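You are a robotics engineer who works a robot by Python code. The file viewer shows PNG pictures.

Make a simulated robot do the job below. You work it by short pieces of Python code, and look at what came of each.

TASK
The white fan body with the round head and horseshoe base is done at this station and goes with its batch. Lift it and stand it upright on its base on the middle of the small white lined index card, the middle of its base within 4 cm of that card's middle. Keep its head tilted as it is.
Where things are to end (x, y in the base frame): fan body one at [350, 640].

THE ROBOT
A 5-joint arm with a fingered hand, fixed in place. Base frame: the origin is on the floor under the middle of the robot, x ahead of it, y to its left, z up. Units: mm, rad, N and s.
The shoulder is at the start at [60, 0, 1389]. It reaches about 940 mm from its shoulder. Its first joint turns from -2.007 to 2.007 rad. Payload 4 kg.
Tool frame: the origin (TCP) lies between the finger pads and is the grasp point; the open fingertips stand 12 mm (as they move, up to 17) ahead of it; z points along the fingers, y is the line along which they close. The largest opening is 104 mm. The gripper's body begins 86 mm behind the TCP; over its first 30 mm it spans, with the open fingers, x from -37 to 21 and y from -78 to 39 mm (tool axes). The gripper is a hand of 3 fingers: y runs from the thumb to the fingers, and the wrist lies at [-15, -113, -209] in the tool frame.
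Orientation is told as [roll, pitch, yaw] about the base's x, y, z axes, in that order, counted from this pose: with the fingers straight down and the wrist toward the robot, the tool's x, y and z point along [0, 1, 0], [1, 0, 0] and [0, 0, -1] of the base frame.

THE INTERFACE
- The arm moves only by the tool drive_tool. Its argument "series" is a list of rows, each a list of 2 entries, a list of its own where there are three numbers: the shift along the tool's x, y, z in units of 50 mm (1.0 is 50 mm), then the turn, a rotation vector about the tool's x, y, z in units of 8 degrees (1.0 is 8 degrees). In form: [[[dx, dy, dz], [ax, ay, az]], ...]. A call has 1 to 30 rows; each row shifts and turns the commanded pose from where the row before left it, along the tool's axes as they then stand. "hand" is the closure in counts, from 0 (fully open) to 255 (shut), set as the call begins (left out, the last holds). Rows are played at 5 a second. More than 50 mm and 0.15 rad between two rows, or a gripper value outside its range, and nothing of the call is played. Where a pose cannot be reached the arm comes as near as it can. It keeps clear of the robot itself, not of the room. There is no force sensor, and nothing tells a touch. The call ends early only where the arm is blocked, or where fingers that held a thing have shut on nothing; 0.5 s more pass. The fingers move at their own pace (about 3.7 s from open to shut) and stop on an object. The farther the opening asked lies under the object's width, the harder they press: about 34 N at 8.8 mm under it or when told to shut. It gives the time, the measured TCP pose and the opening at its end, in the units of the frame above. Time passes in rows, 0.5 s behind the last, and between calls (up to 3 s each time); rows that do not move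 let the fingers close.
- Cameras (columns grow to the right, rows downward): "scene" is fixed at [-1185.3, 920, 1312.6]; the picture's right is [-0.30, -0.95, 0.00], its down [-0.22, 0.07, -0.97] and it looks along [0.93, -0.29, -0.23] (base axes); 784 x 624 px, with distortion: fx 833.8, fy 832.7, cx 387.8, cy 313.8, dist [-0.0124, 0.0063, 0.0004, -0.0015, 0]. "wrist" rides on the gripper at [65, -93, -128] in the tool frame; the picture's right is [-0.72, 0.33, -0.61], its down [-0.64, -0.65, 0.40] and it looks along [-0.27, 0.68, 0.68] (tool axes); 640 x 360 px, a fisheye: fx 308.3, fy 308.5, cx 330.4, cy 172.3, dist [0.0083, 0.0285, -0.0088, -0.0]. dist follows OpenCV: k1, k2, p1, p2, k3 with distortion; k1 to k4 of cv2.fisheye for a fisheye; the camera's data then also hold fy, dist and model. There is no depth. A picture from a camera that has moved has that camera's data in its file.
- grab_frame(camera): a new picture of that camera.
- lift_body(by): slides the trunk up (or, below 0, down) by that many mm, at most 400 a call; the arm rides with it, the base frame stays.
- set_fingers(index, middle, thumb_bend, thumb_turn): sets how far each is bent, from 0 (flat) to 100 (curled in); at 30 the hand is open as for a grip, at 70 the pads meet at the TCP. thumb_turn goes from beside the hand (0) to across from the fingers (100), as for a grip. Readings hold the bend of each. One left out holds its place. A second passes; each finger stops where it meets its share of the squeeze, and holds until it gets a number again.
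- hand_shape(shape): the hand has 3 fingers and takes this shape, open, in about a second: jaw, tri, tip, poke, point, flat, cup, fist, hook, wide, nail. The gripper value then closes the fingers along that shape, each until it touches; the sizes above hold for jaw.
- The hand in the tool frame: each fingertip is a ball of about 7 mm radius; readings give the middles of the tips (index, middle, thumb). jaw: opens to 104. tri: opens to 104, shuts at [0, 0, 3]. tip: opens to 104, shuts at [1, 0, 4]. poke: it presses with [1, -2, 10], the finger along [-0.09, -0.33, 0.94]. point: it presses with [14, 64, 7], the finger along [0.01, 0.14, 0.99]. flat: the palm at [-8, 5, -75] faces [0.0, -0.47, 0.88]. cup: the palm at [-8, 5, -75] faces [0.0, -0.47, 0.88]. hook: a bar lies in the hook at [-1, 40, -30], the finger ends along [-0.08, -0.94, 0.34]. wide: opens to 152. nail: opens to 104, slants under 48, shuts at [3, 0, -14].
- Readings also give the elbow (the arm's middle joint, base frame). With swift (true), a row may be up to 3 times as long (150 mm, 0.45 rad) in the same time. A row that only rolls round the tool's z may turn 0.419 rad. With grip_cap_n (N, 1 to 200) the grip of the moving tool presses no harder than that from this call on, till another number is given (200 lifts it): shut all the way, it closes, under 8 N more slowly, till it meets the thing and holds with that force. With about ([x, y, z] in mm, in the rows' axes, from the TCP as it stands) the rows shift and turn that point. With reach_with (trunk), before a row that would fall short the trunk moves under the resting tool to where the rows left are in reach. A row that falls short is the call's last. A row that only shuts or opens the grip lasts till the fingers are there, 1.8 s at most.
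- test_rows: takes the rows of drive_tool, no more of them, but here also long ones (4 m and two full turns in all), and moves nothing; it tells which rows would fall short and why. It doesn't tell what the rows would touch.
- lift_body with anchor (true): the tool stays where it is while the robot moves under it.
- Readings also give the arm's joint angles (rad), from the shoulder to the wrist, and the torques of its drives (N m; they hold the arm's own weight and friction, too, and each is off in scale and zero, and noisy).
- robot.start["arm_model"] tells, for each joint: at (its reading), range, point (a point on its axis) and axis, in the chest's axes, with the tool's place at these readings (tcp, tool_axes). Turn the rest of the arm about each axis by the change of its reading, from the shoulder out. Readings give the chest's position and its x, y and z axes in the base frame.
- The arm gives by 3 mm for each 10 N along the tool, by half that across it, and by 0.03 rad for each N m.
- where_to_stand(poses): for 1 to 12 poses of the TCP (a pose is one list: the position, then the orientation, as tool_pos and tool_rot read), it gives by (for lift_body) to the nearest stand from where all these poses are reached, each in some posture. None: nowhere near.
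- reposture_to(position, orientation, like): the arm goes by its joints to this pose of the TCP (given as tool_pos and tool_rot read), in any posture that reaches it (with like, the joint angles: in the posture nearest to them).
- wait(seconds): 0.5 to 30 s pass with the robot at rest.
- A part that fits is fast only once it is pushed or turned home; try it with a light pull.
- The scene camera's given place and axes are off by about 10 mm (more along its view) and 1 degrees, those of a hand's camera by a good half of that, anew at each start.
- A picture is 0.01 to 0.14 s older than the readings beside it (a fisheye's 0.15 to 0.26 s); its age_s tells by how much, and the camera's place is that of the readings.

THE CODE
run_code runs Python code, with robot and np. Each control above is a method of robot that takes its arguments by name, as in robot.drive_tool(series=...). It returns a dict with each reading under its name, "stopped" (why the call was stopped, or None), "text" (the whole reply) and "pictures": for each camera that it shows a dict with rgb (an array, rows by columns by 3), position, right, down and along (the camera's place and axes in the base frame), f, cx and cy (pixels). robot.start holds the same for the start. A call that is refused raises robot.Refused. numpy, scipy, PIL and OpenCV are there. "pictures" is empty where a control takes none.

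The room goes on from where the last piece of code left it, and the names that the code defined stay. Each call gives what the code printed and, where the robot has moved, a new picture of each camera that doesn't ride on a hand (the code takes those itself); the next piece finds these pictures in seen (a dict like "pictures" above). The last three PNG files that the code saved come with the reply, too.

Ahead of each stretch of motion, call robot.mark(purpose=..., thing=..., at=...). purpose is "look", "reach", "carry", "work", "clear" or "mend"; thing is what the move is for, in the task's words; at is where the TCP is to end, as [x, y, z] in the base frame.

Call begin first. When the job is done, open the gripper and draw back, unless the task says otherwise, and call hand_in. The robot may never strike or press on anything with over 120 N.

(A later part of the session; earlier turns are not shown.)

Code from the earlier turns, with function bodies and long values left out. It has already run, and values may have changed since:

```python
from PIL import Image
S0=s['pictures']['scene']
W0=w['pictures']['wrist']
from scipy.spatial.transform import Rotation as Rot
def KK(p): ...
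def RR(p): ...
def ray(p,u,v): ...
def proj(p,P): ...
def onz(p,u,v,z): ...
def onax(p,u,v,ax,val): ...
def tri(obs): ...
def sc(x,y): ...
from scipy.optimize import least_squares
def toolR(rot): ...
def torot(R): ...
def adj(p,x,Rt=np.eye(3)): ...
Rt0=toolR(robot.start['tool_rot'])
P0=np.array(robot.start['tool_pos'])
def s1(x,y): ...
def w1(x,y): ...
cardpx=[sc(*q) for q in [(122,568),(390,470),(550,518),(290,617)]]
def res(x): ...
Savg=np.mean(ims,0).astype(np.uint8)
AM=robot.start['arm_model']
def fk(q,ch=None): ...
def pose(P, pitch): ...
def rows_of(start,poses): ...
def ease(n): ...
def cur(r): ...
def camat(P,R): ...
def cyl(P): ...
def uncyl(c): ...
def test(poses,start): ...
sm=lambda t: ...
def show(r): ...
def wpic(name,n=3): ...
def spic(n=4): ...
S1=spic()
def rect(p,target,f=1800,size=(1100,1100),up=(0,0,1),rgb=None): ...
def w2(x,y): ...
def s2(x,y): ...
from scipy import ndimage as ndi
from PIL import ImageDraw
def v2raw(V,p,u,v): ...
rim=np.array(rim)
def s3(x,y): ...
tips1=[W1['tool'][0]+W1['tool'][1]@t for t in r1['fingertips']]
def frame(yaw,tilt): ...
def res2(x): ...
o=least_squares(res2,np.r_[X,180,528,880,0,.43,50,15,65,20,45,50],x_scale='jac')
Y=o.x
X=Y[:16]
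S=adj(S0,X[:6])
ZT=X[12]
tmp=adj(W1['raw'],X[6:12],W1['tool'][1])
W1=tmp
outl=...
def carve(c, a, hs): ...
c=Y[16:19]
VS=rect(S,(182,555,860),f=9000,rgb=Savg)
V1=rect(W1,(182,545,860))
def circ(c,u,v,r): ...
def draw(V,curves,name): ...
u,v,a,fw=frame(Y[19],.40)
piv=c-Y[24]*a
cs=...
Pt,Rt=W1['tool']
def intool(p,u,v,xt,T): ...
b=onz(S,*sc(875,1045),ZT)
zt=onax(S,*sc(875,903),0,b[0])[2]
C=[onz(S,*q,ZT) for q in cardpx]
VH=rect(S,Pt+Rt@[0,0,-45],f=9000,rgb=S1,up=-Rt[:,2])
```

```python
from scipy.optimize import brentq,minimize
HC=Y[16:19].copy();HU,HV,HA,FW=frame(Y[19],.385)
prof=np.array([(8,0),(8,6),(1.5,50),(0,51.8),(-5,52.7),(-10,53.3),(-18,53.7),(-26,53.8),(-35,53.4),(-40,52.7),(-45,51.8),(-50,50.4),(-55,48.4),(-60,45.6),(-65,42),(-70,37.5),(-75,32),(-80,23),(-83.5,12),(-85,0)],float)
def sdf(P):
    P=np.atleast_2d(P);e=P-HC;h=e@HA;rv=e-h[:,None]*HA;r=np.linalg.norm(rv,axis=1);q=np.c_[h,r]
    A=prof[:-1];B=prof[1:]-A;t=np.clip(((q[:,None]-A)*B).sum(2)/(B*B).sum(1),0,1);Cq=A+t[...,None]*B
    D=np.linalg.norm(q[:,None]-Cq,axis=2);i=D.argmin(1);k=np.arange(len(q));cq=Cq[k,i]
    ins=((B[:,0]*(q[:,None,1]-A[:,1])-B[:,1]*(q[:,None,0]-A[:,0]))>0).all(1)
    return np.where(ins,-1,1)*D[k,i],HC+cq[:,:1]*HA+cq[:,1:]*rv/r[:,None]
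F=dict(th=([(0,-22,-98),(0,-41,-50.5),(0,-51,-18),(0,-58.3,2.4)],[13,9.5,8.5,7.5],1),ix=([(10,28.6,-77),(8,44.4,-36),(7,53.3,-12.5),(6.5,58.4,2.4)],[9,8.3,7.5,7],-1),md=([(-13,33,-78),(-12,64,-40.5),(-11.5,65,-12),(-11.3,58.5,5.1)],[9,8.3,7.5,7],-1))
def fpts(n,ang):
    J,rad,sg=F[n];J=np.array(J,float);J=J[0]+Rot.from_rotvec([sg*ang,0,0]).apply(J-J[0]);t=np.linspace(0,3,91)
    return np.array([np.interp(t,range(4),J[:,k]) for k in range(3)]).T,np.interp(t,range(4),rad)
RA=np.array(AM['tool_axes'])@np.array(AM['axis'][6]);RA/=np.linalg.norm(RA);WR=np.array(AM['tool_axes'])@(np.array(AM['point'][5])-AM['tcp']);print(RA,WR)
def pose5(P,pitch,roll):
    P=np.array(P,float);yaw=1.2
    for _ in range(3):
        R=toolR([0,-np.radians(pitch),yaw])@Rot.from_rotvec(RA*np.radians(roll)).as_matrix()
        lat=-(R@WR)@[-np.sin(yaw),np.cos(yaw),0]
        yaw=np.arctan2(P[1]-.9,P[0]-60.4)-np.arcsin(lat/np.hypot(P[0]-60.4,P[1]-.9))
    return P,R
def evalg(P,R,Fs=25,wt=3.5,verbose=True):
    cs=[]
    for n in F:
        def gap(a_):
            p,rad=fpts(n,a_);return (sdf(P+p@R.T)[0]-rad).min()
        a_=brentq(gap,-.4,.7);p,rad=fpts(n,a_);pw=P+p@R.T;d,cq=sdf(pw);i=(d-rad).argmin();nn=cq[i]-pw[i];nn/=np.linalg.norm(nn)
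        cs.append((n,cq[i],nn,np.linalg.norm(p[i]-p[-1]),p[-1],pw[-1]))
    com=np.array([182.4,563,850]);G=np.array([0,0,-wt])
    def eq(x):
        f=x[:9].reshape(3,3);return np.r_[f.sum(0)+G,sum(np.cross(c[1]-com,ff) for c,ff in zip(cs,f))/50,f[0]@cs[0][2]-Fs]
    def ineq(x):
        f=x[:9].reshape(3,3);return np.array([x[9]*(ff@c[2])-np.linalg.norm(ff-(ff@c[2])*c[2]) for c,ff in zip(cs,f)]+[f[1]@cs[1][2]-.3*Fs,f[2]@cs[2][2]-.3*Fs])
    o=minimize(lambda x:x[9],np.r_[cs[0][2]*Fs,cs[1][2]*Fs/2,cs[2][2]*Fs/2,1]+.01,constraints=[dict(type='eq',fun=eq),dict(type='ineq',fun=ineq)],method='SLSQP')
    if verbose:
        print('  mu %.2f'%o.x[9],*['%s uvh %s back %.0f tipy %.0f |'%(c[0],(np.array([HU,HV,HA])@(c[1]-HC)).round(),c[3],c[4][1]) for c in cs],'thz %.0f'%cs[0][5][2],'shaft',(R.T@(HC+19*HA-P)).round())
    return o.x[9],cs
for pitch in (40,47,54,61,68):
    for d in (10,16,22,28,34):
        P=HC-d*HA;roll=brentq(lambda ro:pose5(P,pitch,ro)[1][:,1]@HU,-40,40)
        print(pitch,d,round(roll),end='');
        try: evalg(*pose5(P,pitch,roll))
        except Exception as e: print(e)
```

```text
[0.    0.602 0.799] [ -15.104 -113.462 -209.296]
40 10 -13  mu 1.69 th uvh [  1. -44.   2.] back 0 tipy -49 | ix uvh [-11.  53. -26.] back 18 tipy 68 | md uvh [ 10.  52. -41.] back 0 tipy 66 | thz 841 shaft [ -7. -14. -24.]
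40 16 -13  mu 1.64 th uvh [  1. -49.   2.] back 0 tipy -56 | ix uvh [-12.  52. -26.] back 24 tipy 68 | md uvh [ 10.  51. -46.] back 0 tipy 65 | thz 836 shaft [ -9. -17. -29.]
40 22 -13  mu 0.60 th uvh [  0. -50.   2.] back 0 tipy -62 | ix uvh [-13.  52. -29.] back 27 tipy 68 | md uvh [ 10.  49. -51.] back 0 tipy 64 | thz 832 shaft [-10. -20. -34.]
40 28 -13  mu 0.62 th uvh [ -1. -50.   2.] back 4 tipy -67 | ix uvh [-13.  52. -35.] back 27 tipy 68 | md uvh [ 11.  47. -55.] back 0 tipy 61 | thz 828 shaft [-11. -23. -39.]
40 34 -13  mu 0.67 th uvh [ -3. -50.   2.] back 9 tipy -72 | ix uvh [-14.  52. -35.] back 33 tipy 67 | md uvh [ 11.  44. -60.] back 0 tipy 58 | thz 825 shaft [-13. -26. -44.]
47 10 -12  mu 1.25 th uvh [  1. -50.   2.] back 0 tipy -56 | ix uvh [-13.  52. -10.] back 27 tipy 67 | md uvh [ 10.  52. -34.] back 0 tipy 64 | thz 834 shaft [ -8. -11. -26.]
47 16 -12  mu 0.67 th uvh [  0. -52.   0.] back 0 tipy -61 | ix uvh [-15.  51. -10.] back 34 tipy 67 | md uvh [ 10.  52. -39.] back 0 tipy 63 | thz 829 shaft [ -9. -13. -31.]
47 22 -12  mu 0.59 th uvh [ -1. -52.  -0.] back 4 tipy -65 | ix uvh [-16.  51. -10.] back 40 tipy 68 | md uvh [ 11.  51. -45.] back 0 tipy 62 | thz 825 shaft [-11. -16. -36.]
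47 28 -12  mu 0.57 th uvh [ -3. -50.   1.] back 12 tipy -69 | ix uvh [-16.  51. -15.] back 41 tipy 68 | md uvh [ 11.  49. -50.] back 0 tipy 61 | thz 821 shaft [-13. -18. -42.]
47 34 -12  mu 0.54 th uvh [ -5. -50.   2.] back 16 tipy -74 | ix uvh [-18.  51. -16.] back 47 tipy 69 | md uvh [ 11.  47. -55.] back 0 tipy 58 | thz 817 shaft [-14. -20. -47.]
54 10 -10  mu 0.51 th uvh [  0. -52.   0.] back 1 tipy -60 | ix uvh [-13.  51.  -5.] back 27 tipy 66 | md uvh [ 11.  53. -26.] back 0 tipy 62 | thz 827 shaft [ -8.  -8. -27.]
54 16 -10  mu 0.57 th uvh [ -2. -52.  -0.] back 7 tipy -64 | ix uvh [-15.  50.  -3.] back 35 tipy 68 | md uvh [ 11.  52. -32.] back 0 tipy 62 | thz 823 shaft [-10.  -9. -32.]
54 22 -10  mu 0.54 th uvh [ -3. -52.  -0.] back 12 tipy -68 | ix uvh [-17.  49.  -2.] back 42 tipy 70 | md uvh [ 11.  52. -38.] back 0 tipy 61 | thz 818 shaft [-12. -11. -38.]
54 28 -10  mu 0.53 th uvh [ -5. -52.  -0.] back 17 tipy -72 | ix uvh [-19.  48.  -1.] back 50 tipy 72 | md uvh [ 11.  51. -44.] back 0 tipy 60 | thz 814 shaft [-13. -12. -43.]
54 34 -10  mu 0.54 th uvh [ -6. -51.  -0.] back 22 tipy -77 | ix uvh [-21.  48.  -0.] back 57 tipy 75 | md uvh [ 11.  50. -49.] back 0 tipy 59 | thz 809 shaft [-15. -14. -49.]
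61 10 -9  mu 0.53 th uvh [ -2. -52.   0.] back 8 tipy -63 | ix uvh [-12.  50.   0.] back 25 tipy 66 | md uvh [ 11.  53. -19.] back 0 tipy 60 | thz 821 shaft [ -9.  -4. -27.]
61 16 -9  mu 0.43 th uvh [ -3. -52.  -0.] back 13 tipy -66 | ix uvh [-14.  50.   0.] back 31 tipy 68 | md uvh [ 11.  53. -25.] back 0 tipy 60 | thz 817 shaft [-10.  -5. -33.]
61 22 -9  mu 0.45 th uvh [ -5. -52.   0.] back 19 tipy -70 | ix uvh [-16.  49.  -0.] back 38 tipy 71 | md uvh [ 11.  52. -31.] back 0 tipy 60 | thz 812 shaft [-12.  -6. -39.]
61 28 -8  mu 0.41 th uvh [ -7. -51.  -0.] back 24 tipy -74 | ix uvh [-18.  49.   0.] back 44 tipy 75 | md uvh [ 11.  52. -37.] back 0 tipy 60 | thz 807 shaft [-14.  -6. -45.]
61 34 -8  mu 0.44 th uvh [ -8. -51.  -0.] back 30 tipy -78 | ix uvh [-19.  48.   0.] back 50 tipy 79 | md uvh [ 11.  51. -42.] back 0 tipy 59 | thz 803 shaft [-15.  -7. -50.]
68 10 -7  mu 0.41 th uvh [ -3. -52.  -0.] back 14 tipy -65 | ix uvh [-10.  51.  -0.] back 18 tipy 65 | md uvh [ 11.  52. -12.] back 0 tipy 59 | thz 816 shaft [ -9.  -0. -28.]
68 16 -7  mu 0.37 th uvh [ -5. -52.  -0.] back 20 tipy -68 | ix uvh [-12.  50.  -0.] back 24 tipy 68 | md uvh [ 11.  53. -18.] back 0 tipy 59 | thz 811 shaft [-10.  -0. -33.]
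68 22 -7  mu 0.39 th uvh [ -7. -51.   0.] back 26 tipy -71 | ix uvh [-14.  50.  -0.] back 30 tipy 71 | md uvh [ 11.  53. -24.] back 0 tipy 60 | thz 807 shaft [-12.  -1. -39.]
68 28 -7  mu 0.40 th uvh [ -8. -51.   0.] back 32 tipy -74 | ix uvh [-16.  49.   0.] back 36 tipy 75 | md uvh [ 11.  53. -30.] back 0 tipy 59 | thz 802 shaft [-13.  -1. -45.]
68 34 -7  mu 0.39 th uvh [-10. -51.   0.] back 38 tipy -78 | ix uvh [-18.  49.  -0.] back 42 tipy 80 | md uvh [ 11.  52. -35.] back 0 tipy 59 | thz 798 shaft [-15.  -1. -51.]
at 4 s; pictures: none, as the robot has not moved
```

```python
for pitch in (62,68):
  for roll in (-7,0,8,16):
    for du in (-3,0,3):
        P=HC-17*HA+du*HU;P,R=pose5(P,pitch,roll)
        print(pitch,roll,du,'y.u %.2f z.u %.2f'%(R[:,1]@HU,R[:,2]@HU),end='');evalg(P,R)
print('top')
for pitch in (-15,-5,5):
  for dv in (5,15,25):
        P=HC-38*HA+dv*HV
        roll=brentq(lambda ro:pose5(P,pitch,ro)[1][:,1]@HU,-60,60)
        print(pitch,dv,round(roll),end='')
        try: evalg(*pose5(P,pitch,roll))
        except Exception as e: print(e)
```

```text
62 -7 -3 y.u 0.02 z.u 0.28  mu 0.49 th uvh [ -7. -51.  -0.] back 16 tipy -67 | ix uvh [-15.  49.   0.] back 31 tipy 68 | md uvh [  9.  53. -25.] back 0 tipy 61 | thz 815 shaft [-13.  -4. -33.]
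62 -7 0 y.u 0.02 z.u 0.28  mu 0.50 th uvh [ -5. -52.  -0.] back 16 tipy -67 | ix uvh [-13.  50.  -0.] back 31 tipy 69 | md uvh [ 12.  52. -25.] back 0 tipy 60 | thz 815 shaft [-10.  -4. -34.]
62 -7 3 y.u 0.02 z.u 0.29  mu 0.51 th uvh [ -2. -52.  -0.] back 16 tipy -67 | ix uvh [-10.  51.  -0.] back 31 tipy 70 | md uvh [ 15.  52. -25.] back 0 tipy 59 | thz 815 shaft [ -7.  -4. -35.]
62 0 -3 y.u 0.11 z.u 0.21  mu 0.40 th uvh [-12. -50.   0.] back 17 tipy -67 | ix uvh [-9. 51.  0.] back 28 tipy 68 | md uvh [ 14.  52. -24.] back 0 tipy 61 | thz 815 shaft [-11.  -3. -34.]
62 0 0 y.u 0.12 z.u 0.22  mu 0.42 th uvh [ -9. -51.  -0.] back 17 tipy -67 | ix uvh [-6. 51.  0.] back 28 tipy 69 | md uvh [ 17.  51. -24.] back 0 tipy 60 | thz 814 shaft [ -8.  -3. -35.]
62 0 3 y.u 0.12 z.u 0.22  mu 0.45 th uvh [ -7. -51.   0.] back 17 tipy -68 | ix uvh [-3. 52. -0.] back 28 tipy 69 | md uvh [ 19.  50. -25.] back 0 tipy 59 | thz 814 shaft [ -6.  -4. -36.]
62 8 -3 y.u 0.23 z.u 0.14  mu 0.42 th uvh [-17. -49.   0.] back 18 tipy -67 | ix uvh [-1. 52.  0.] back 27 tipy 68 | md uvh [ 20.  50. -24.] back 0 tipy 61 | thz 815 shaft [ -9.  -2. -35.]
62 8 0 y.u 0.23 z.u 0.14  mu 0.45 th uvh [-14. -50.  -0.] back 18 tipy -68 | ix uvh [ 2. 52. -0.] back 27 tipy 68 | md uvh [ 22.  49. -24.] back 0 tipy 60 | thz 815 shaft [ -6.  -2. -35.]
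62 8 3 y.u 0.23 z.u 0.15  mu 0.40 th uvh [-12. -50.  -0.] back 17 tipy -68 | ix uvh [ 4. 52. -0.] back 27 tipy 68 | md uvh [ 25.  48. -24.] back 0 tipy 59 | thz 814 shaft [ -3.  -3. -36.]
62 16 -3 y.u 0.34 z.u 0.07  mu 0.41 th uvh [-21. -47.  -0.] back 19 tipy -67 | ix uvh [ 7. 51. -0.] back 25 tipy 69 | md uvh [ 25.  47. -23.] back 0 tipy 61 | thz 817 shaft [ -6.  -1. -36.]
62 16 0 y.u 0.34 z.u 0.07  mu 0.44 th uvh [-19. -48.  -0.] back 19 tipy -68 | ix uvh [ 9. 51. -0.] back 25 tipy 68 | md uvh [ 28.  46. -24.] back 0 tipy 60 | thz 816 shaft [ -3.  -2. -36.]
62 16 3 y.u 0.34 z.u 0.08  mu 0.42 th uvh [-17. -49.   0.] back 18 tipy -69 | ix uvh [12. 50. -0.] back 25 tipy 67 | md uvh [ 30.  45. -24.] back 0 tipy 58 | thz 815 shaft [ -1.  -3. -36.]
68 -7 -3 y.u -0.01 z.u 0.29  mu 0.42 th uvh [ -8. -51.   0.] back 22 tipy -68 | ix uvh [-15.  50.   0.] back 25 tipy 67 | md uvh [  8.  53. -19.] back 0 tipy 60 | thz 811 shaft [-13.  -1. -34.]
68 -7 0 y.u -0.00 z.u 0.29  mu 0.43 th uvh [ -5. -52.   0.] back 22 tipy -68 | ix uvh [-13.  50.  -0.] back 25 tipy 68 | md uvh [ 11.  53. -19.] back 0 tipy 59 | thz 811 shaft [-11.  -1. -34.]
68 -7 3 y.u -0.00 z.u 0.30  mu 0.44 th uvh [ -3. -52.  -0.] back 22 tipy -69 | ix uvh [-10.  51.  -0.] back 25 tipy 69 | md uvh [ 13.  52. -19.] back 0 tipy 59 | thz 811 shaft [ -8.  -0. -35.]
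68 0 -3 y.u 0.09 z.u 0.23  mu 0.35 th uvh [-11. -51.   0.] back 22 tipy -68 | ix uvh [-9. 51. -0.] back 22 tipy 67 | md uvh [ 13.  52. -18.] back 0 tipy 60 | thz 811 shaft [-11.   1. -34.]
68 0 0 y.u 0.09 z.u 0.23  mu 0.37 th uvh [ -9. -51.   0.] back 22 tipy -69 | ix uvh [-6. 51. -0.] back 22 tipy 68 | md uvh [ 16.  51. -18.] back 0 tipy 59 | thz 810 shaft [ -8.   0. -35.]
68 0 3 y.u 0.09 z.u 0.23  mu 0.48 th uvh [ -7. -51.   0.] back 22 tipy -69 | ix uvh [-3. 52. -0.] back 23 tipy 68 | md uvh [ 18.  51. -19.] back 0 tipy 58 | thz 810 shaft [ -6.   0. -36.]
68 8 -3 y.u 0.20 z.u 0.15  mu 0.44 th uvh [-16. -49.  -0.] back 23 tipy -68 | ix uvh [-1. 52.  0.] back 21 tipy 67 | md uvh [ 18.  50. -18.] back 0 tipy 61 | thz 811 shaft [ -8.   2. -35.]
68 8 0 y.u 0.20 z.u 0.16  mu 0.45 th uvh [-13. -50.   0.] back 23 tipy -69 | ix uvh [ 2. 52. -0.] back 21 tipy 67 | md uvh [ 21.  49. -18.] back 0 tipy 59 | thz 811 shaft [ -5.   1. -36.]
68 8 3 y.u 0.21 z.u 0.16  mu 0.48 th uvh [-11. -51.  -0.] back 23 tipy -69 | ix uvh [ 4. 52. -0.] back 21 tipy 67 | md uvh [ 24.  48. -18.] back 0 tipy 58 | thz 810 shaft [ -3.   1. -36.]
68 16 -3 y.u 0.31 z.u 0.08  mu 0.48 th uvh [-20. -48.  -0.] back 24 tipy -68 | ix uvh [ 6. 51.  0.] back 19 tipy 67 | md uvh [ 24.  48. -18.] back 0 tipy 61 | thz 813 shaft [ -5.   3. -36.]
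68 16 0 y.u 0.31 z.u 0.08  mu 0.48 th uvh [-18. -49.  -0.] back 24 tipy -69 | ix uvh [ 9. 51. -0.] back 19 tipy 67 | md uvh [ 26.  47. -18.] back 0 tipy 59 | thz 812 shaft [ -3.   2. -36.]
68 16 3 y.u 0.31 z.u 0.09  mu 0.49 th uvh [-15. -49.  -0.] back 23 tipy -70 | ix uvh [11. 51. -0.] back 19 tipy 66 | md uvh [ 29.  45. -19.] back 0 tipy 58 | thz 811 shaft [  0.   1. -36.]
top
-15 5 -16  mu 0.72 th uvh [-5. 50.  2.] back 57 tipy -64 | ix uvh [ -8.  22. -80.] back 19 tipy 57 | md uvh [ 11.   5. -84.] back 0 tipy 52 | thz 887 shaft [ -0. -57.  -1.]
-15 15 -15  mu 0.83 th uvh [-4. 50.  2.] back 47 tipy -59 | ix uvh [ -6.  22. -80.] back 10 tipy 52 | md uvh [ 11.  13. -82.] back 0 tipy 50 | thz 893 shaft [  1. -58.   8.]
-15 25 -15  mu 1.08 th uvh [-3. 50.  2.] back 36 tipy -56 | ix uvh [ -5.  22. -80.] back 1 tipy 48 | md uvh [ 11.  21. -80.] back 0 tipy 48 | thz 900 shaft [  2. -59.  18.]
-5 5 -16  mu 0.34 th uvh [-2.  6.  8.] back 20 tipy -59 | ix uvh [ -9.  31. -75.] back 22 tipy 57 | md uvh [ 11.  13. -82.] back 0 tipy 51 | thz 874 shaft [ -2. -56. -11.]
-5 15 -16  mu 0.37 th uvh [-1.  6.  8.] back 10 tipy -58 | ix uvh [ -7.  31. -75.] back 14 tipy 50 | md uvh [ 11.  20. -80.] back 0 tipy 49 | thz 882 shaft [ -0. -59.  -1.]
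-5 25 -16  mu 0.41 th uvh [0. 6. 8.] back 0 tipy -57 | ix uvh [ -5.  27. -77.] back 0 tipy 45 | md uvh [ 11.  28. -76.] back 0 tipy 44 | thz 891 shaft [  1. -62.   8.]
5 5 -16  mu 0.41 th uvh [-3. -5.  8.] back 17 tipy -60 | ix uvh [ -9.  36. -70.] back 22 tipy 57 | md uvh [ 11.  20. -80.] back 0 tipy 51 | thz 864 shaft [ -4. -53. -20.]
5 15 -16  mu 0.44 th uvh [-1. -6.  8.] back 7 tipy -60 | ix uvh [ -6.  31. -75.] back 7 tipy 49 | md uvh [ 11.  27. -76.] back 0 tipy 47 | thz 873 shaft [ -2. -58. -11.]
5 25 -16  mu 0.52 th uvh [ 0. -3.  8.] back 0 tipy -60 | ix uvh [ -5.  32. -75.] back 0 tipy 43 | md uvh [ 11.  33. -73.] back 0 tipy 41 | thz 883 shaft [ -0. -62.  -2.]
at 4 s; pictures: none, as the robot has not moved
```

```python
PG,RG=pose5(HC-18*HA-3*HU,66,0)
PP=PG-48*RG[:,2];print(PG,PP)
robot.mark(purpose='reach',thing='white fan body',at=PP.round().tolist())
r=robot.hand_shape(shape='wide');show(r)
r=robot.lift_body(by=-55);show(r)
st=cur(r)
path=[pose5(st[0]+(PP-st[0])*s,45+21*s**1.2,0) for s in ease(8)]
tt=test(path,st);print(tt)
if tt.startswith('every'):
    r=robot.drive_tool(series=rows_of(st,path));show(r);CMD=path[-1]
    W2=wpic('w1.png');r2=r;print(W2['tool'][0],torot(W2['tool'][1]),torot(CMD[1]))
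    S2=spic();VS=rect(S,(178,510,870),f=6000,rgb=S2,size=(1300,1000));Image.fromarray(VS['rgb']).save('a.png')
```

```text
[179.112 550.599 872.724] [168.707 508.001 892.248]
{'stopped': None, 'time_s': 5.0, 'tool_pos': [159.3, 441.3, 950.0], 'tool_rot': [0.0, -0.786, 1.316], 'width': 151.2, 'bend': [15.0, 17.0, 0.0, 100.0], 'fingertips': [[6.5, 81.1, -12.3], [-11.0, 82.5, -11.5], [-1.1, -83.3, -13.7]], 'joint angles': [-1.316, 1.56, 0.0, 2.019, 0.0, -1.871, 0.0], 'joint torques': [-0.02, -16.6, -0.49, 1.6, 0.13, -1.24, 0.1], 'chest position': [0.4, 1.2, 1389.1]}
{'stopped': None, 'time_s': 6.2, 'tool_pos': [158.6, 441.9, 896.2], 'tool_rot': [0.001, -0.788, 1.317], 'width': 151.9, 'bend': [15.0, 16.0, 0.0, 100.0], 'fingertips': [[7.2, 81.9, -13.6], [-11.3, 83.1, -13.2], [0.9, -84.1, -15.1]], 'joint angles': [-1.316, 1.555, 0.0, 2.023, 0.0, -1.869, 0.0], 'joint torques': [-0.2, -16.31, -0.39, 1.71, 0.08, -1.18, 0.04], 'chest position': [-1.2, 0.6, 1332.2]}
every row is in reach
{'stopped': None, 'time_s': 8.4, 'tool_pos': [170.3, 510.6, 890.8], 'tool_rot': [0.006, -1.146, 1.325], 'width': 151.9, 'bend': [14.0, 16.0, 0.0, 100.0], 'fingertips': [[7.2, 81.9, -13.6], [-11.3, 83.1, -13.2], [0.9, -84.1, -15.1]], 'joint angles': [-1.33, 1.773, 0.0, 1.59, 0.0, -2.014, 0.003], 'joint torques': [-0.16, -18.27, -0.83, 0.38, 0.11, -1.05, 0.11], 'chest position': [-1.1, 0.9, 1332.2]}
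[170.136 509.556 891.027] [ 0.007 -1.148  1.327] [ 0.    -1.152  1.331]
at 8 s; pictures: scene, w1.png, a.png
```

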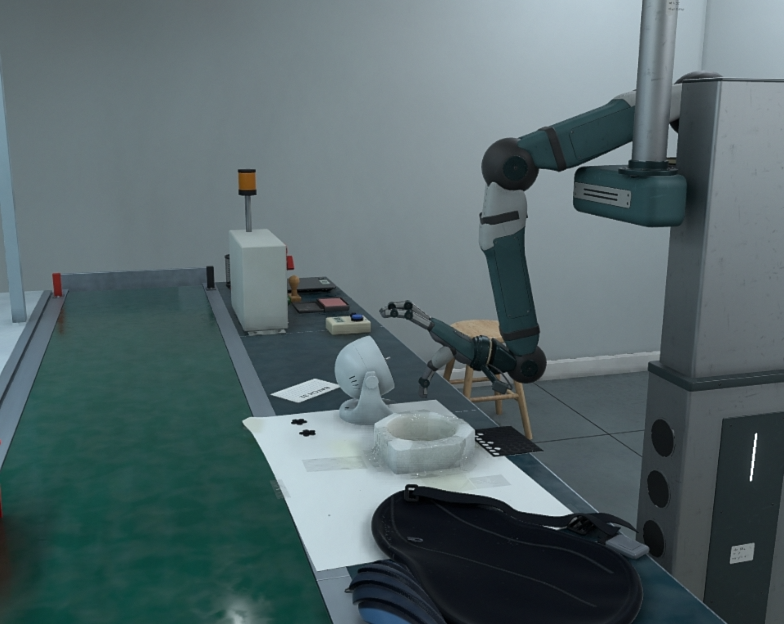

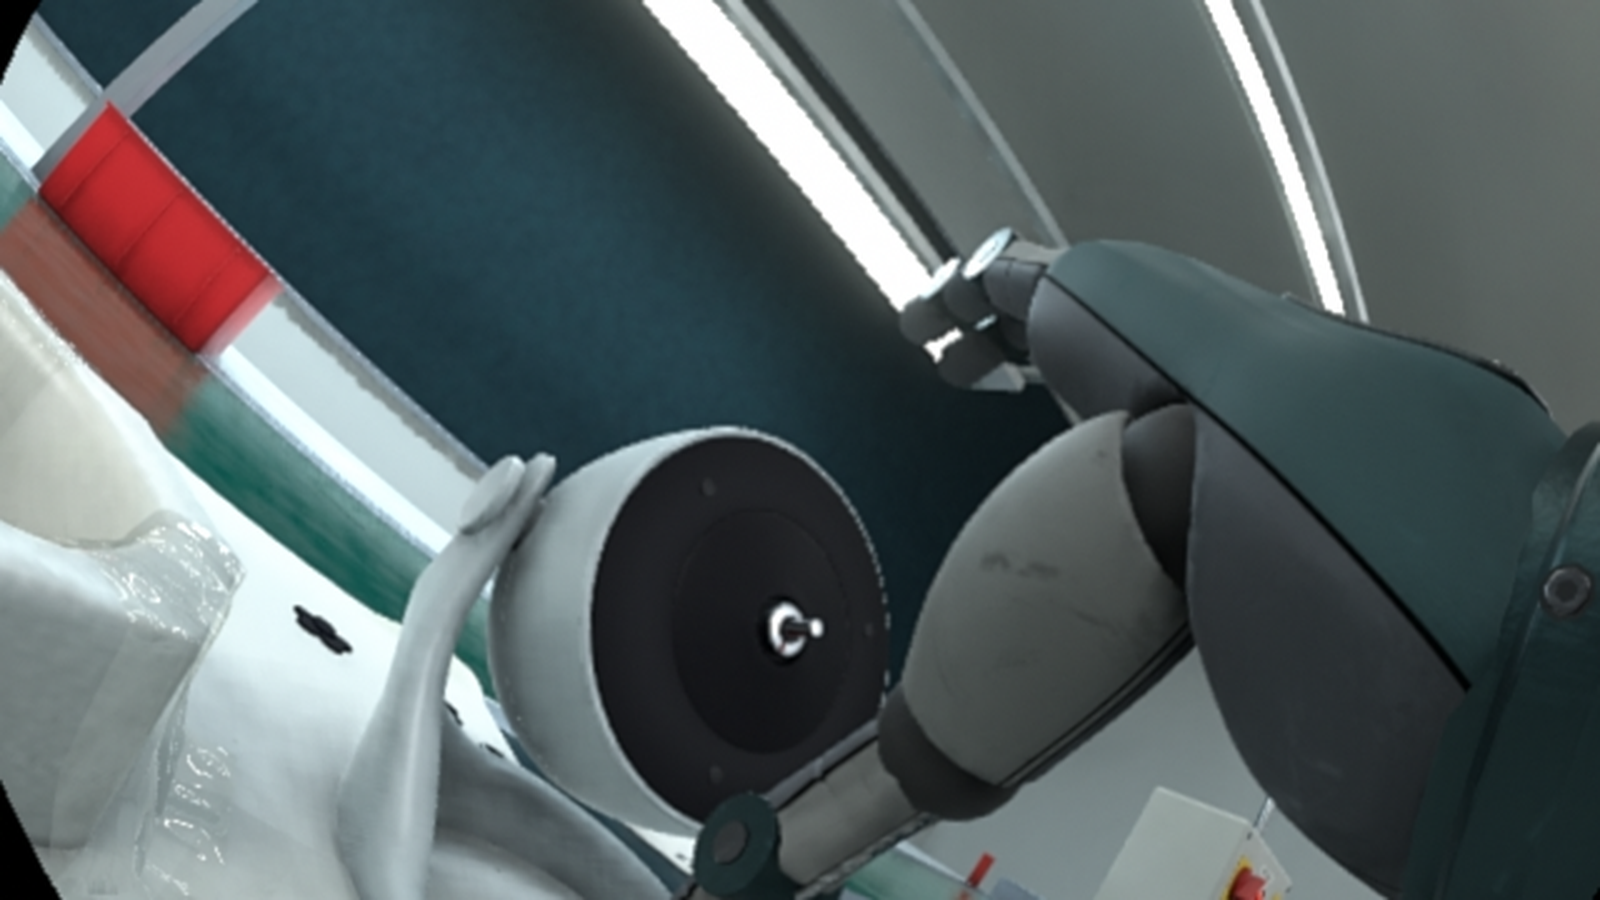

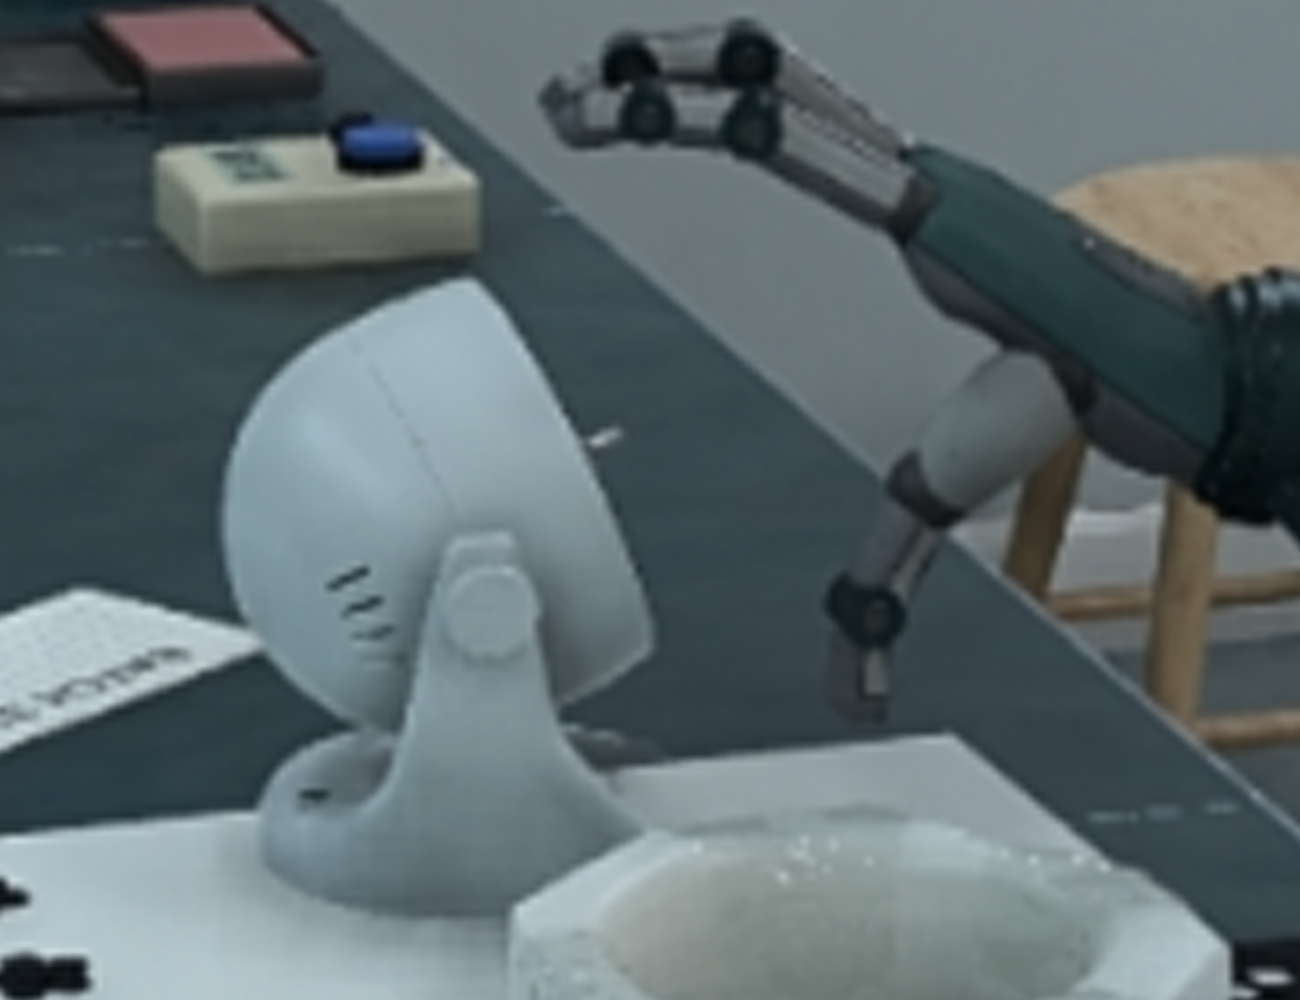

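```python
T2=W2['tool']
for n,q,xt in [('ix tip',(580,120),7),('ix dip',(648,112),15),('ix pip',(752,132),16),('ix mcp',(910,205),13),('md tip',(567,100),-11),('md dip',(632,62),-3),('md pip',(748,55),-2),('th tip',(858,690),1),('th ip',(875,612),9),('th mcp',(925,490),5)]:
    print(n,intool(VS,*q,xt,T2))
print('shaft',tri([(S,*s2(845,389)),(W2,816/2.5-.3,628/2.5-.3),(W1,*w2(675,497))]),HC+18.7*HA)
for q1,q2 in [((572,526),(709,487)),((717,621),(868,630)),((563,720),(716,774))]:
    P,e=tri([(W1,q1[0]/2.5-.3,q1[1]/2.5-.3),(W2,q2[0]/2.5-.3,q2[1]/2.5-.3)]);print('screw',np.array([HU,HV,HA])@(P-HC),e)
r=robot.set_fingers(thumb_bend=30);show(r);r3=r
W3=wpic('w1.png');S3=spic();VS=rect(S,(178,510,870),f=6000,rgb=S3,size=(1300,1000));Image.fromarray(VS['rgb']).save('a.png')
V3=rect(W3,(178,520,870),f=900);draw(V3,[(circ(HC,HU,HV,50),'red'),(np.array([HC+18.7*HA,HC]),'yellow'),(circ(HC-25*HA,HU,HV,53.8),'blue')],'b.png')
```

```text
ix tip [  7.     81.038 -14.498]
ix dip [ 15.     77.797 -30.608]
ix pip [ 16.     62.932 -51.36 ]
ix mcp [ 13.     29.323 -78.708]
md tip [-11.     82.716 -12.655]
md dip [ -3.     86.498 -31.361]
md pip [ -2.     76.397 -57.705]
th tip [  1.    -83.279 -16.739]
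th ip [  9.    -63.556 -29.219]
th mcp [  5.    -41.106 -52.989]
shaft (array([181.377, 516.131, 886.401]), [np.float64(0.5), np.float64(2.5), np.float64(2.4)]) [182.291 516.602 886.507]
screw [-32.392  19.503   2.85 ] [np.float64(1.6), np.float64(1.6)]
screw [34.352 19.582  3.126] [np.float64(1.1), np.float64(1.1)]
screw [ -0.029 -38.754   4.724] [np.float64(1.1), np.float64(1.1)]
{'stopped': None, 'time_s': 9.5, 'tool_pos': [170.3, 510.8, 891.0], 'tool_rot': [0.007, -1.142, 1.322], 'width': 126.7, 'bend': [14.0, 16.0, 33.0, 100.0], 'fingertips': [[7.2, 81.9, -13.6], [-11.3, 83.1, -13.2], [-16.4, -57.4, 0.3]], 'joint angles': [-1.33, 1.77, 0.0, 1.593, 0.0, -2.011, 0.003], 'joint torques': [-0.37, -17.55, -0.46, 0.23, 0.12, -1.14, 0.11], 'chest position': [-1.1, 0.8, 1332.2]}
at 9 s; pictures: scene, w1.png, a.png, b.png
```

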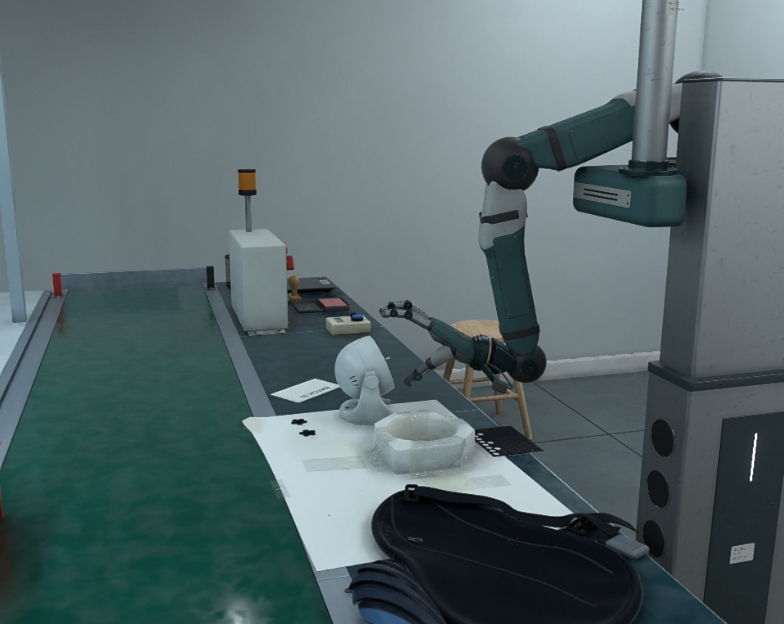

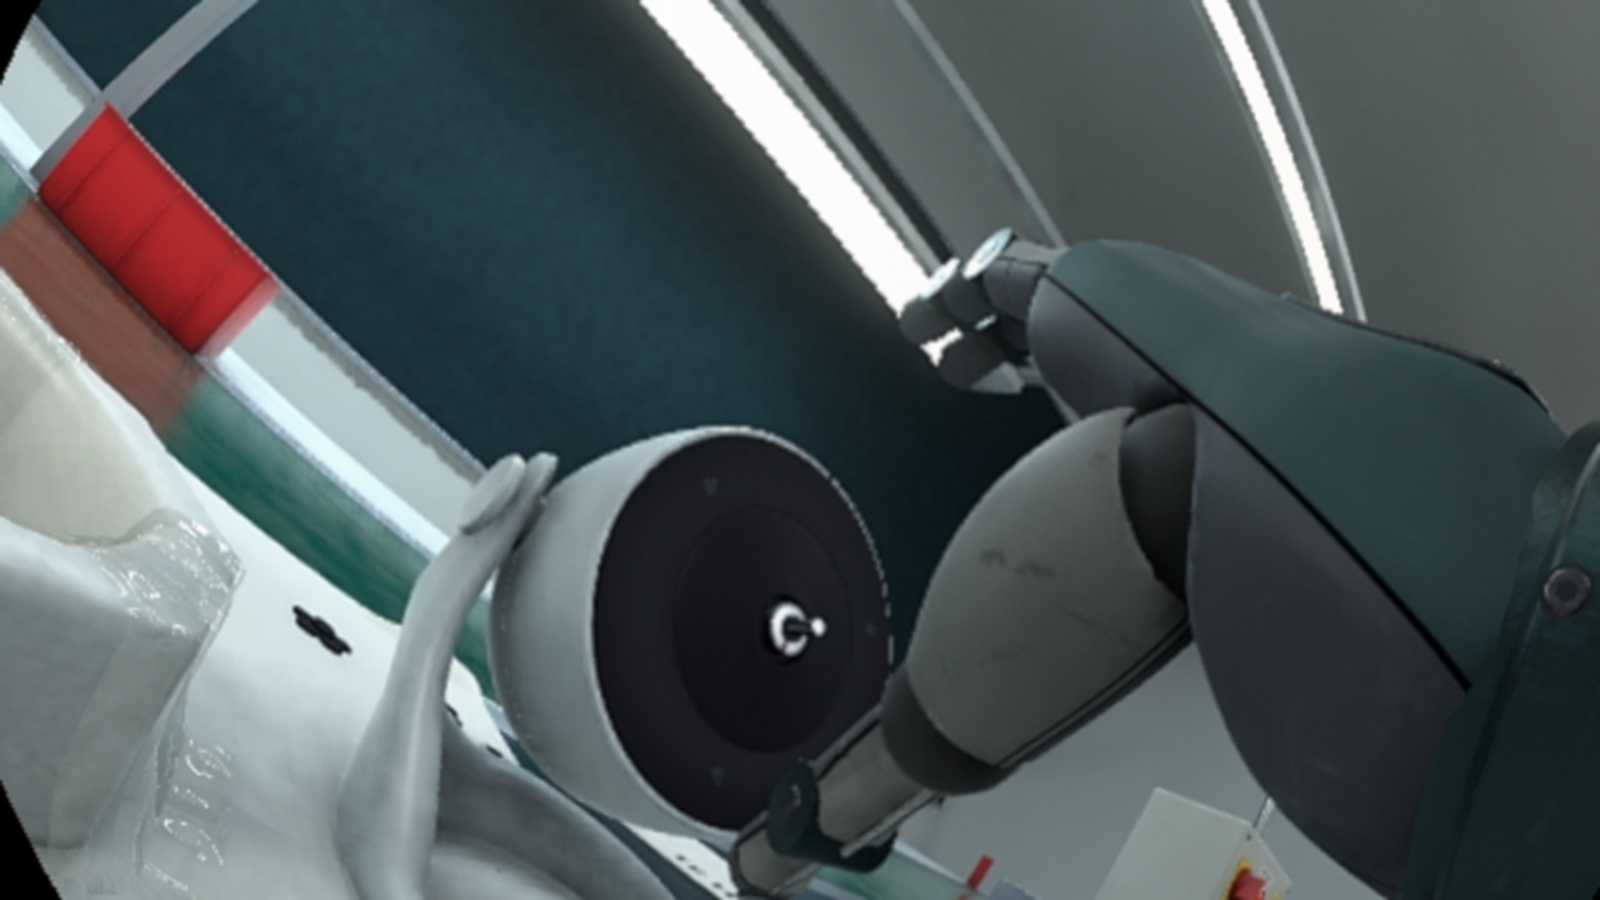

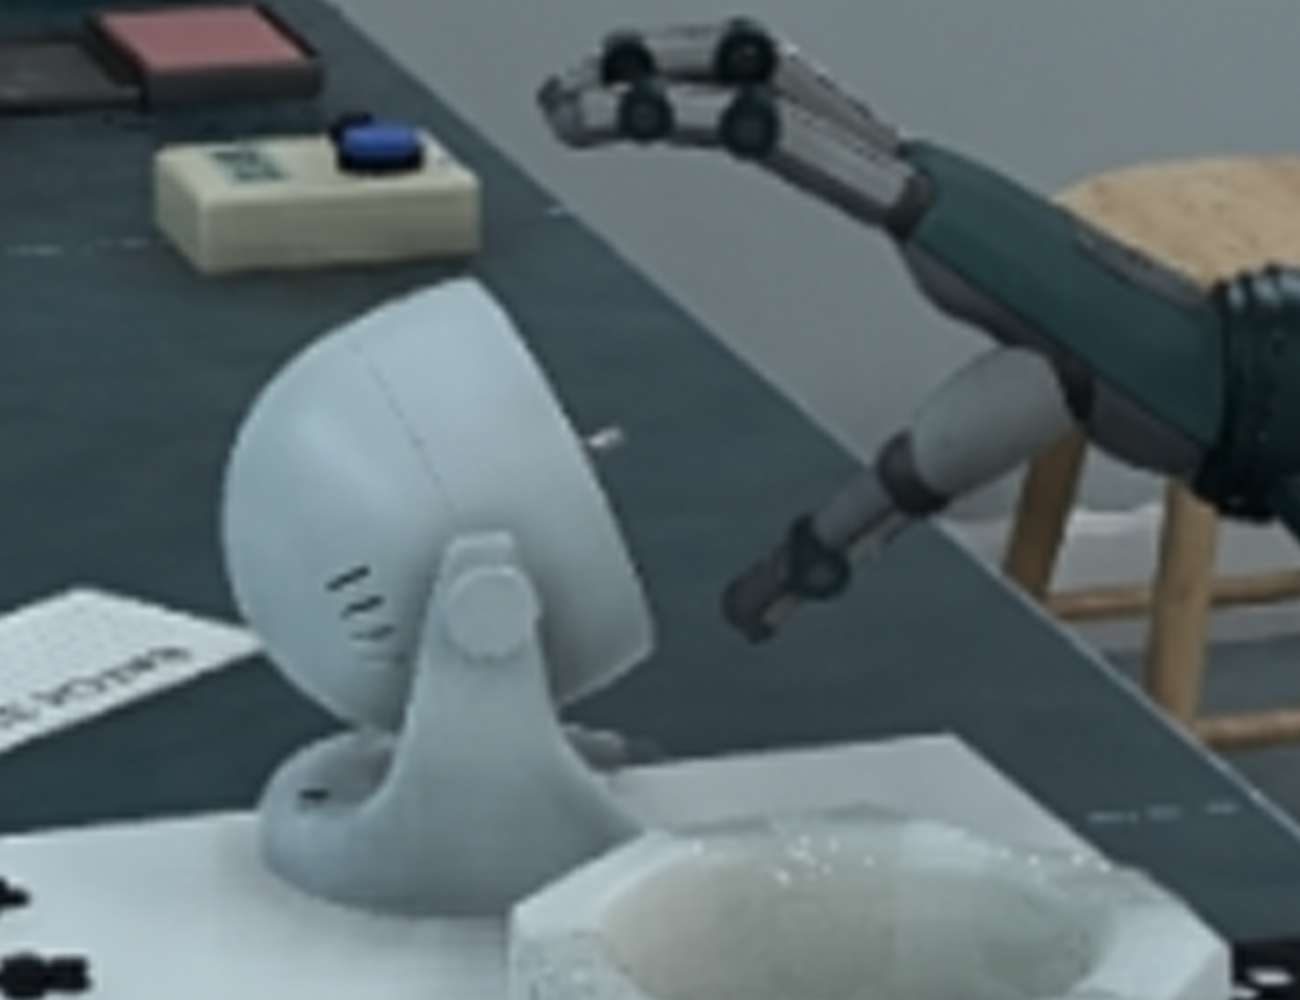

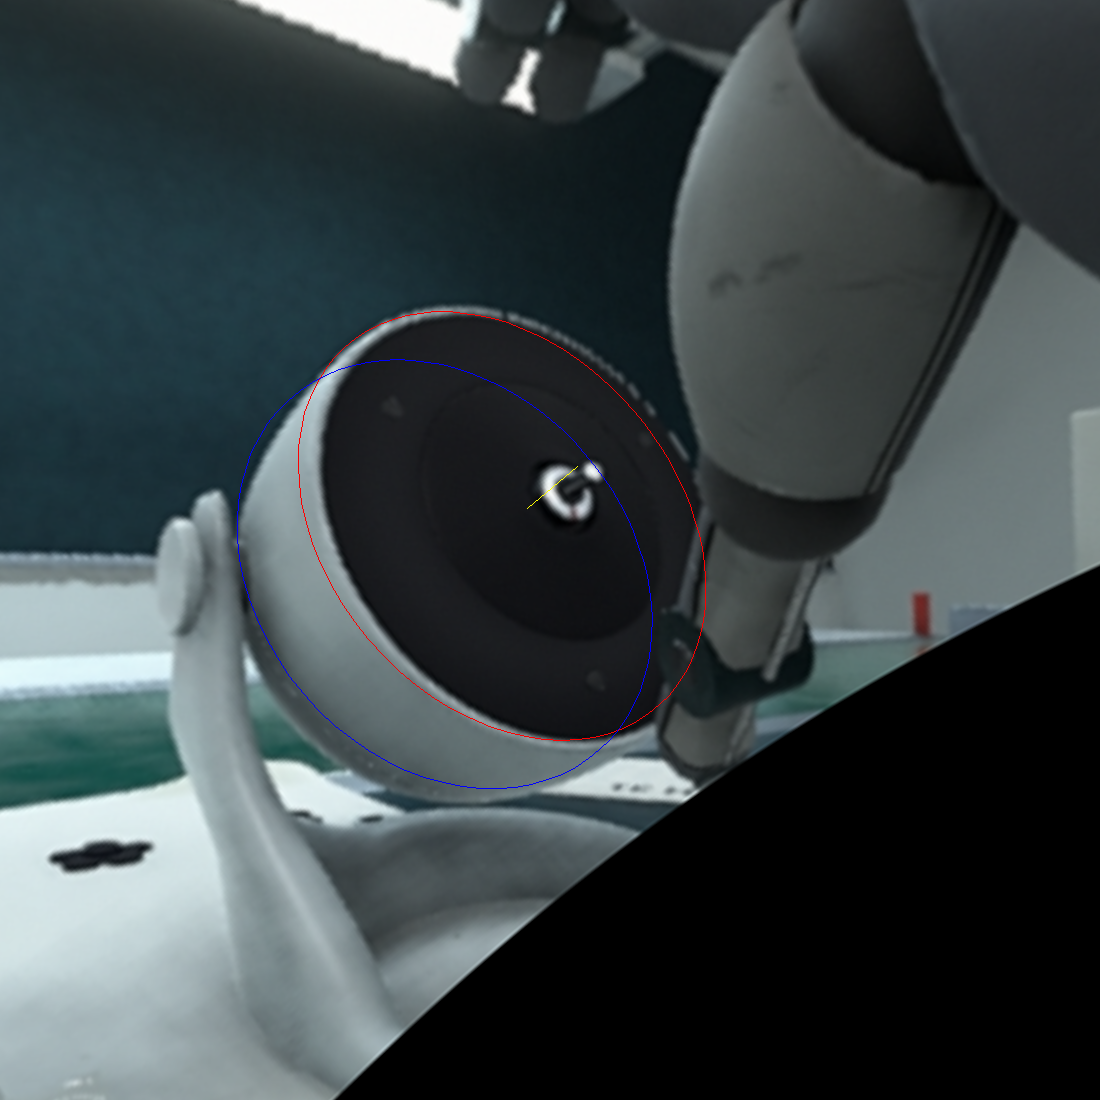

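```python
g=V3['rgb'].mean(2)
rim3=[]
for a_ in np.radians(np.r_[np.arange(62,300,8)]):
    rr=np.arange(110,300,.5);vals=ndi.map_coordinates(g,[520+rr*np.sin(a_),515+rr*np.cos(a_)],order=1)
    i=np.argmax(vals>80)
    if i: rim3.append(v2raw(V3,W3,515+rr[i]*np.cos(a_),520+rr[i]*np.sin(a_)))
print(len(rim3))
def blob(p,q,rad=3):
    g=p['rgb'].mean(2);u0,v0=int(round(q[0])),int(round(q[1]));w=g[v0-rad:v0+rad+1,u0-rad:u0+rad+1];w=np.clip(w-np.median(w),0,None)**2
    vv,uu=np.mgrid[-rad:rad+1,-rad:rad+1];return np.array([u0+(w*uu).sum()/w.sum(),v0+(w*vv).sum()/w.sum()])
b25=lambda q:np.array(q)/2.5-.3
scr1=[blob(W1,b25(q)) for q in[(572,526),(717,621),(563,720)]];scr3=[blob(W3,b25(q)) for q in[(711,486),(871,630),(718,775)]]
sil3=[v2raw(V3,W3,*q) for q in[(300,402),(270,450),(250,497),(256,645),(290,703),(335,754),(385,787),(440,802),(500,799),(560,778),(610,750)]]
sil1=[w2(*q) for q in [(640,92),(560,85),(480,98),(400,130),(340,172),(229,400),(238,500),(268,590),(310,660)]]
def res3(x):
    r=list(res(x[:16]));S=adj(S0,x[:6]);W=adj(W0,x[6:12],Rt0);z=x[12]
    Wb=adj(adj(W1['raw'],x[6:12],W1['tool'][1]),x[33:39]);Wc=adj(adj(W3['raw'],x[6:12],W3['tool'][1]),x[39:45])
    r+=list(x[33:36]/.002)+list(x[36:39]/.5)+list(x[39:42]/.002)+list(x[42:45]/.5)
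    r+=list(proj(S,tips1[0])[0]-s3(546,318))+list(proj(S,tips1[2])[0]-s3(823,585))
    T=W3['tool']
    for k,q in ((0,(578,120)),(2,(748,606))): r+=list((proj(S,T[0]+T[1]@r3['fingertips'][k])[0]-sq[k])/.6)
    c=x[16:19];u,v,a,fw=frame(x[19],x[20]);Rr,sh,kn,pd,tx,ty=x[21:27];sr,shh,Rb,hb,cv_,Ro=x[27:33]
    for Wx,rm in((Wb,rim[::2]),(Wc,rim3)):
        for q in rm:
            d=ray(Wx,*q);P=Wx['position']+d*((c-Wx['position'])@a)/(d@a);r.append((np.linalg.norm(P-c)-Rr)/.6)
    for k,an in enumerate(np.radians([150,30,270])):
        P=c+shh*a+sr*(np.cos(an)*u+np.sin(an)*v);r+=list((proj(Wb,P)[0]-scr1[k])/.5)+list((proj(Wc,P)[0]-scr3[k])/.5)
    r+=list((proj(S,c+sh*a)[0]-s2(845,389))/.5)+list((proj(Wc,c+sh*a)[0]-b25((820,627)))/1)
    piv=c-pd*a
    r+=list((proj(S,piv-kn*u)[0]-s2(622,690))/.5)+list((proj(Wb,piv-kn*u)[0]-w2(207,197))/1.5)+list((proj(Wc,piv-kn*u)[0]-kq)/1.5)
    b=np.r_[piv[:2],z+3]
    for sg,q0,q1 in((-1,w1(278,160),w2(35,908)),(1,w1(695,153),w2(540,1112))):
        T=b+sg*tx*u+ty*fw;r+=list((proj(W,T)[0]-q0)/2)+list((proj(Wb,T)[0]-q1)/2)
    P=onz(Wb,*w2(58,270),z+3);r+=list((proj(S,P)[0]-sc(345,797))/1)+list((proj(Wc,P)[0]-b25((322,630)))/1)
    for Wx,sl in((Wc,sil3),(Wb,sil1),(S,outl[1:5]+outl[16:19])):
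        for q in sl:
            d=ray(Wx,*q);t0=(c-Wx['position'])@d;e=Wx['position']+np.arange(t0-50,t0+70,1.)[:,None]*d-c;h=e@a;rr=np.linalg.norm(e-h[:,None]*a,axis=1)
            r.append(np.maximum(rr-(Rb-cv_*(h+hb)**2/1000),h-1).min()/.7)
    r+=[(hb-25)/5,(cv_-4)/2,Ro]
    return np.array(r)
sq={0:v2raw(VS,S,578,120),2:v2raw(VS,S,748,606)};kq=v2raw(V3,W3,172,577)
o=least_squares(res3,np.r_[Y,38,3,53.8,25,4,0,np.zeros(12)],x_scale='jac',loss='soft_l1');print(o.x,o.fun.round(1))
```

```text
29
[ -0.003   0.005   0.018  -4.584   5.508   2.413   0.001  -0.006   0.001  -2.188   2.012   1.21  780.212 764.656 429.996 819.674 184.539 532.545
 879.539  -0.003   0.38   49.888  18.14   67.249  38.582  44.634  66.823  38.505   2.458  54.53   24.694   6.824  -0.      0.     -0.     -0.008
   0.934   0.029  -0.157   0.     -0.      0.001  -0.592  -0.122   0.211] [-0.3  0.4  1.5 -0.6  0.7  0.3  0.1 -0.9  0.1 -0.5  0.5  0.3 -0.   0.2  0.6 -0.1  0.3 -0.6 -0.1  0.  -0.5  0.3 -0.2  0.4 -0.3 -0.3 -0.1  0.3 -0.
 -0.1 -0.1  0.1  0.2 -0.4  0.2 -0.2 -3.8  1.9  0.1 -0.3  0.1 -0.1  0.7 -1.2 -0.2  0.4  0.6 -0.7 -0.3 -1.1 -0.7  0.3  1.1  0.3  0.1  0.4  0.2  0.2
  0.1  0.1  0.1  0.1  0.2  0.   0.2  0.  -0.2 -0.2 -0.1 -0.5 -0.3 -0.4 -0.4 -0.6 -0.3  0.2 -0.2  0.6  0.3  0.6  0.4  0.4  0.4  0.1  0.1  0.1  0.1
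  0.   0.1 -0.1 -0.   0.1 -0.   0.  -0.1 -0.2 -0.3 -0.2 -0.3 -0.2 -0.3 -0.3 -0.2  0.   0.1  0.2 -0.  -1.   2.3 -0.2  0.7 -0.7  1.5  0.4  0.7  0.3
  0.6 -0.2  1.  -0.   0.1  0.  -0.4 -0.1  0.   0.2 -0.4  0.1 -0.2 -0.3 -0.4 -0.8  0.4 -0.8 -0.4 -0.3  0.1  1.1 -0.3 -0.4  0.1 -0.4 -0.7 -0.2 -1.1
 -2.1 -0.2  1.7  2.   0.7 -1.7 -3.   0.6  0.7  0.4  0.5  0.7  0.5 -0.   0.2  0.7  0.8 -0.6 -0.9 -0.2 -1.  -0.5  1.1 -0.1  1.4 -0. ]
at 9 s; pictures: none, as the robot has not moved
```

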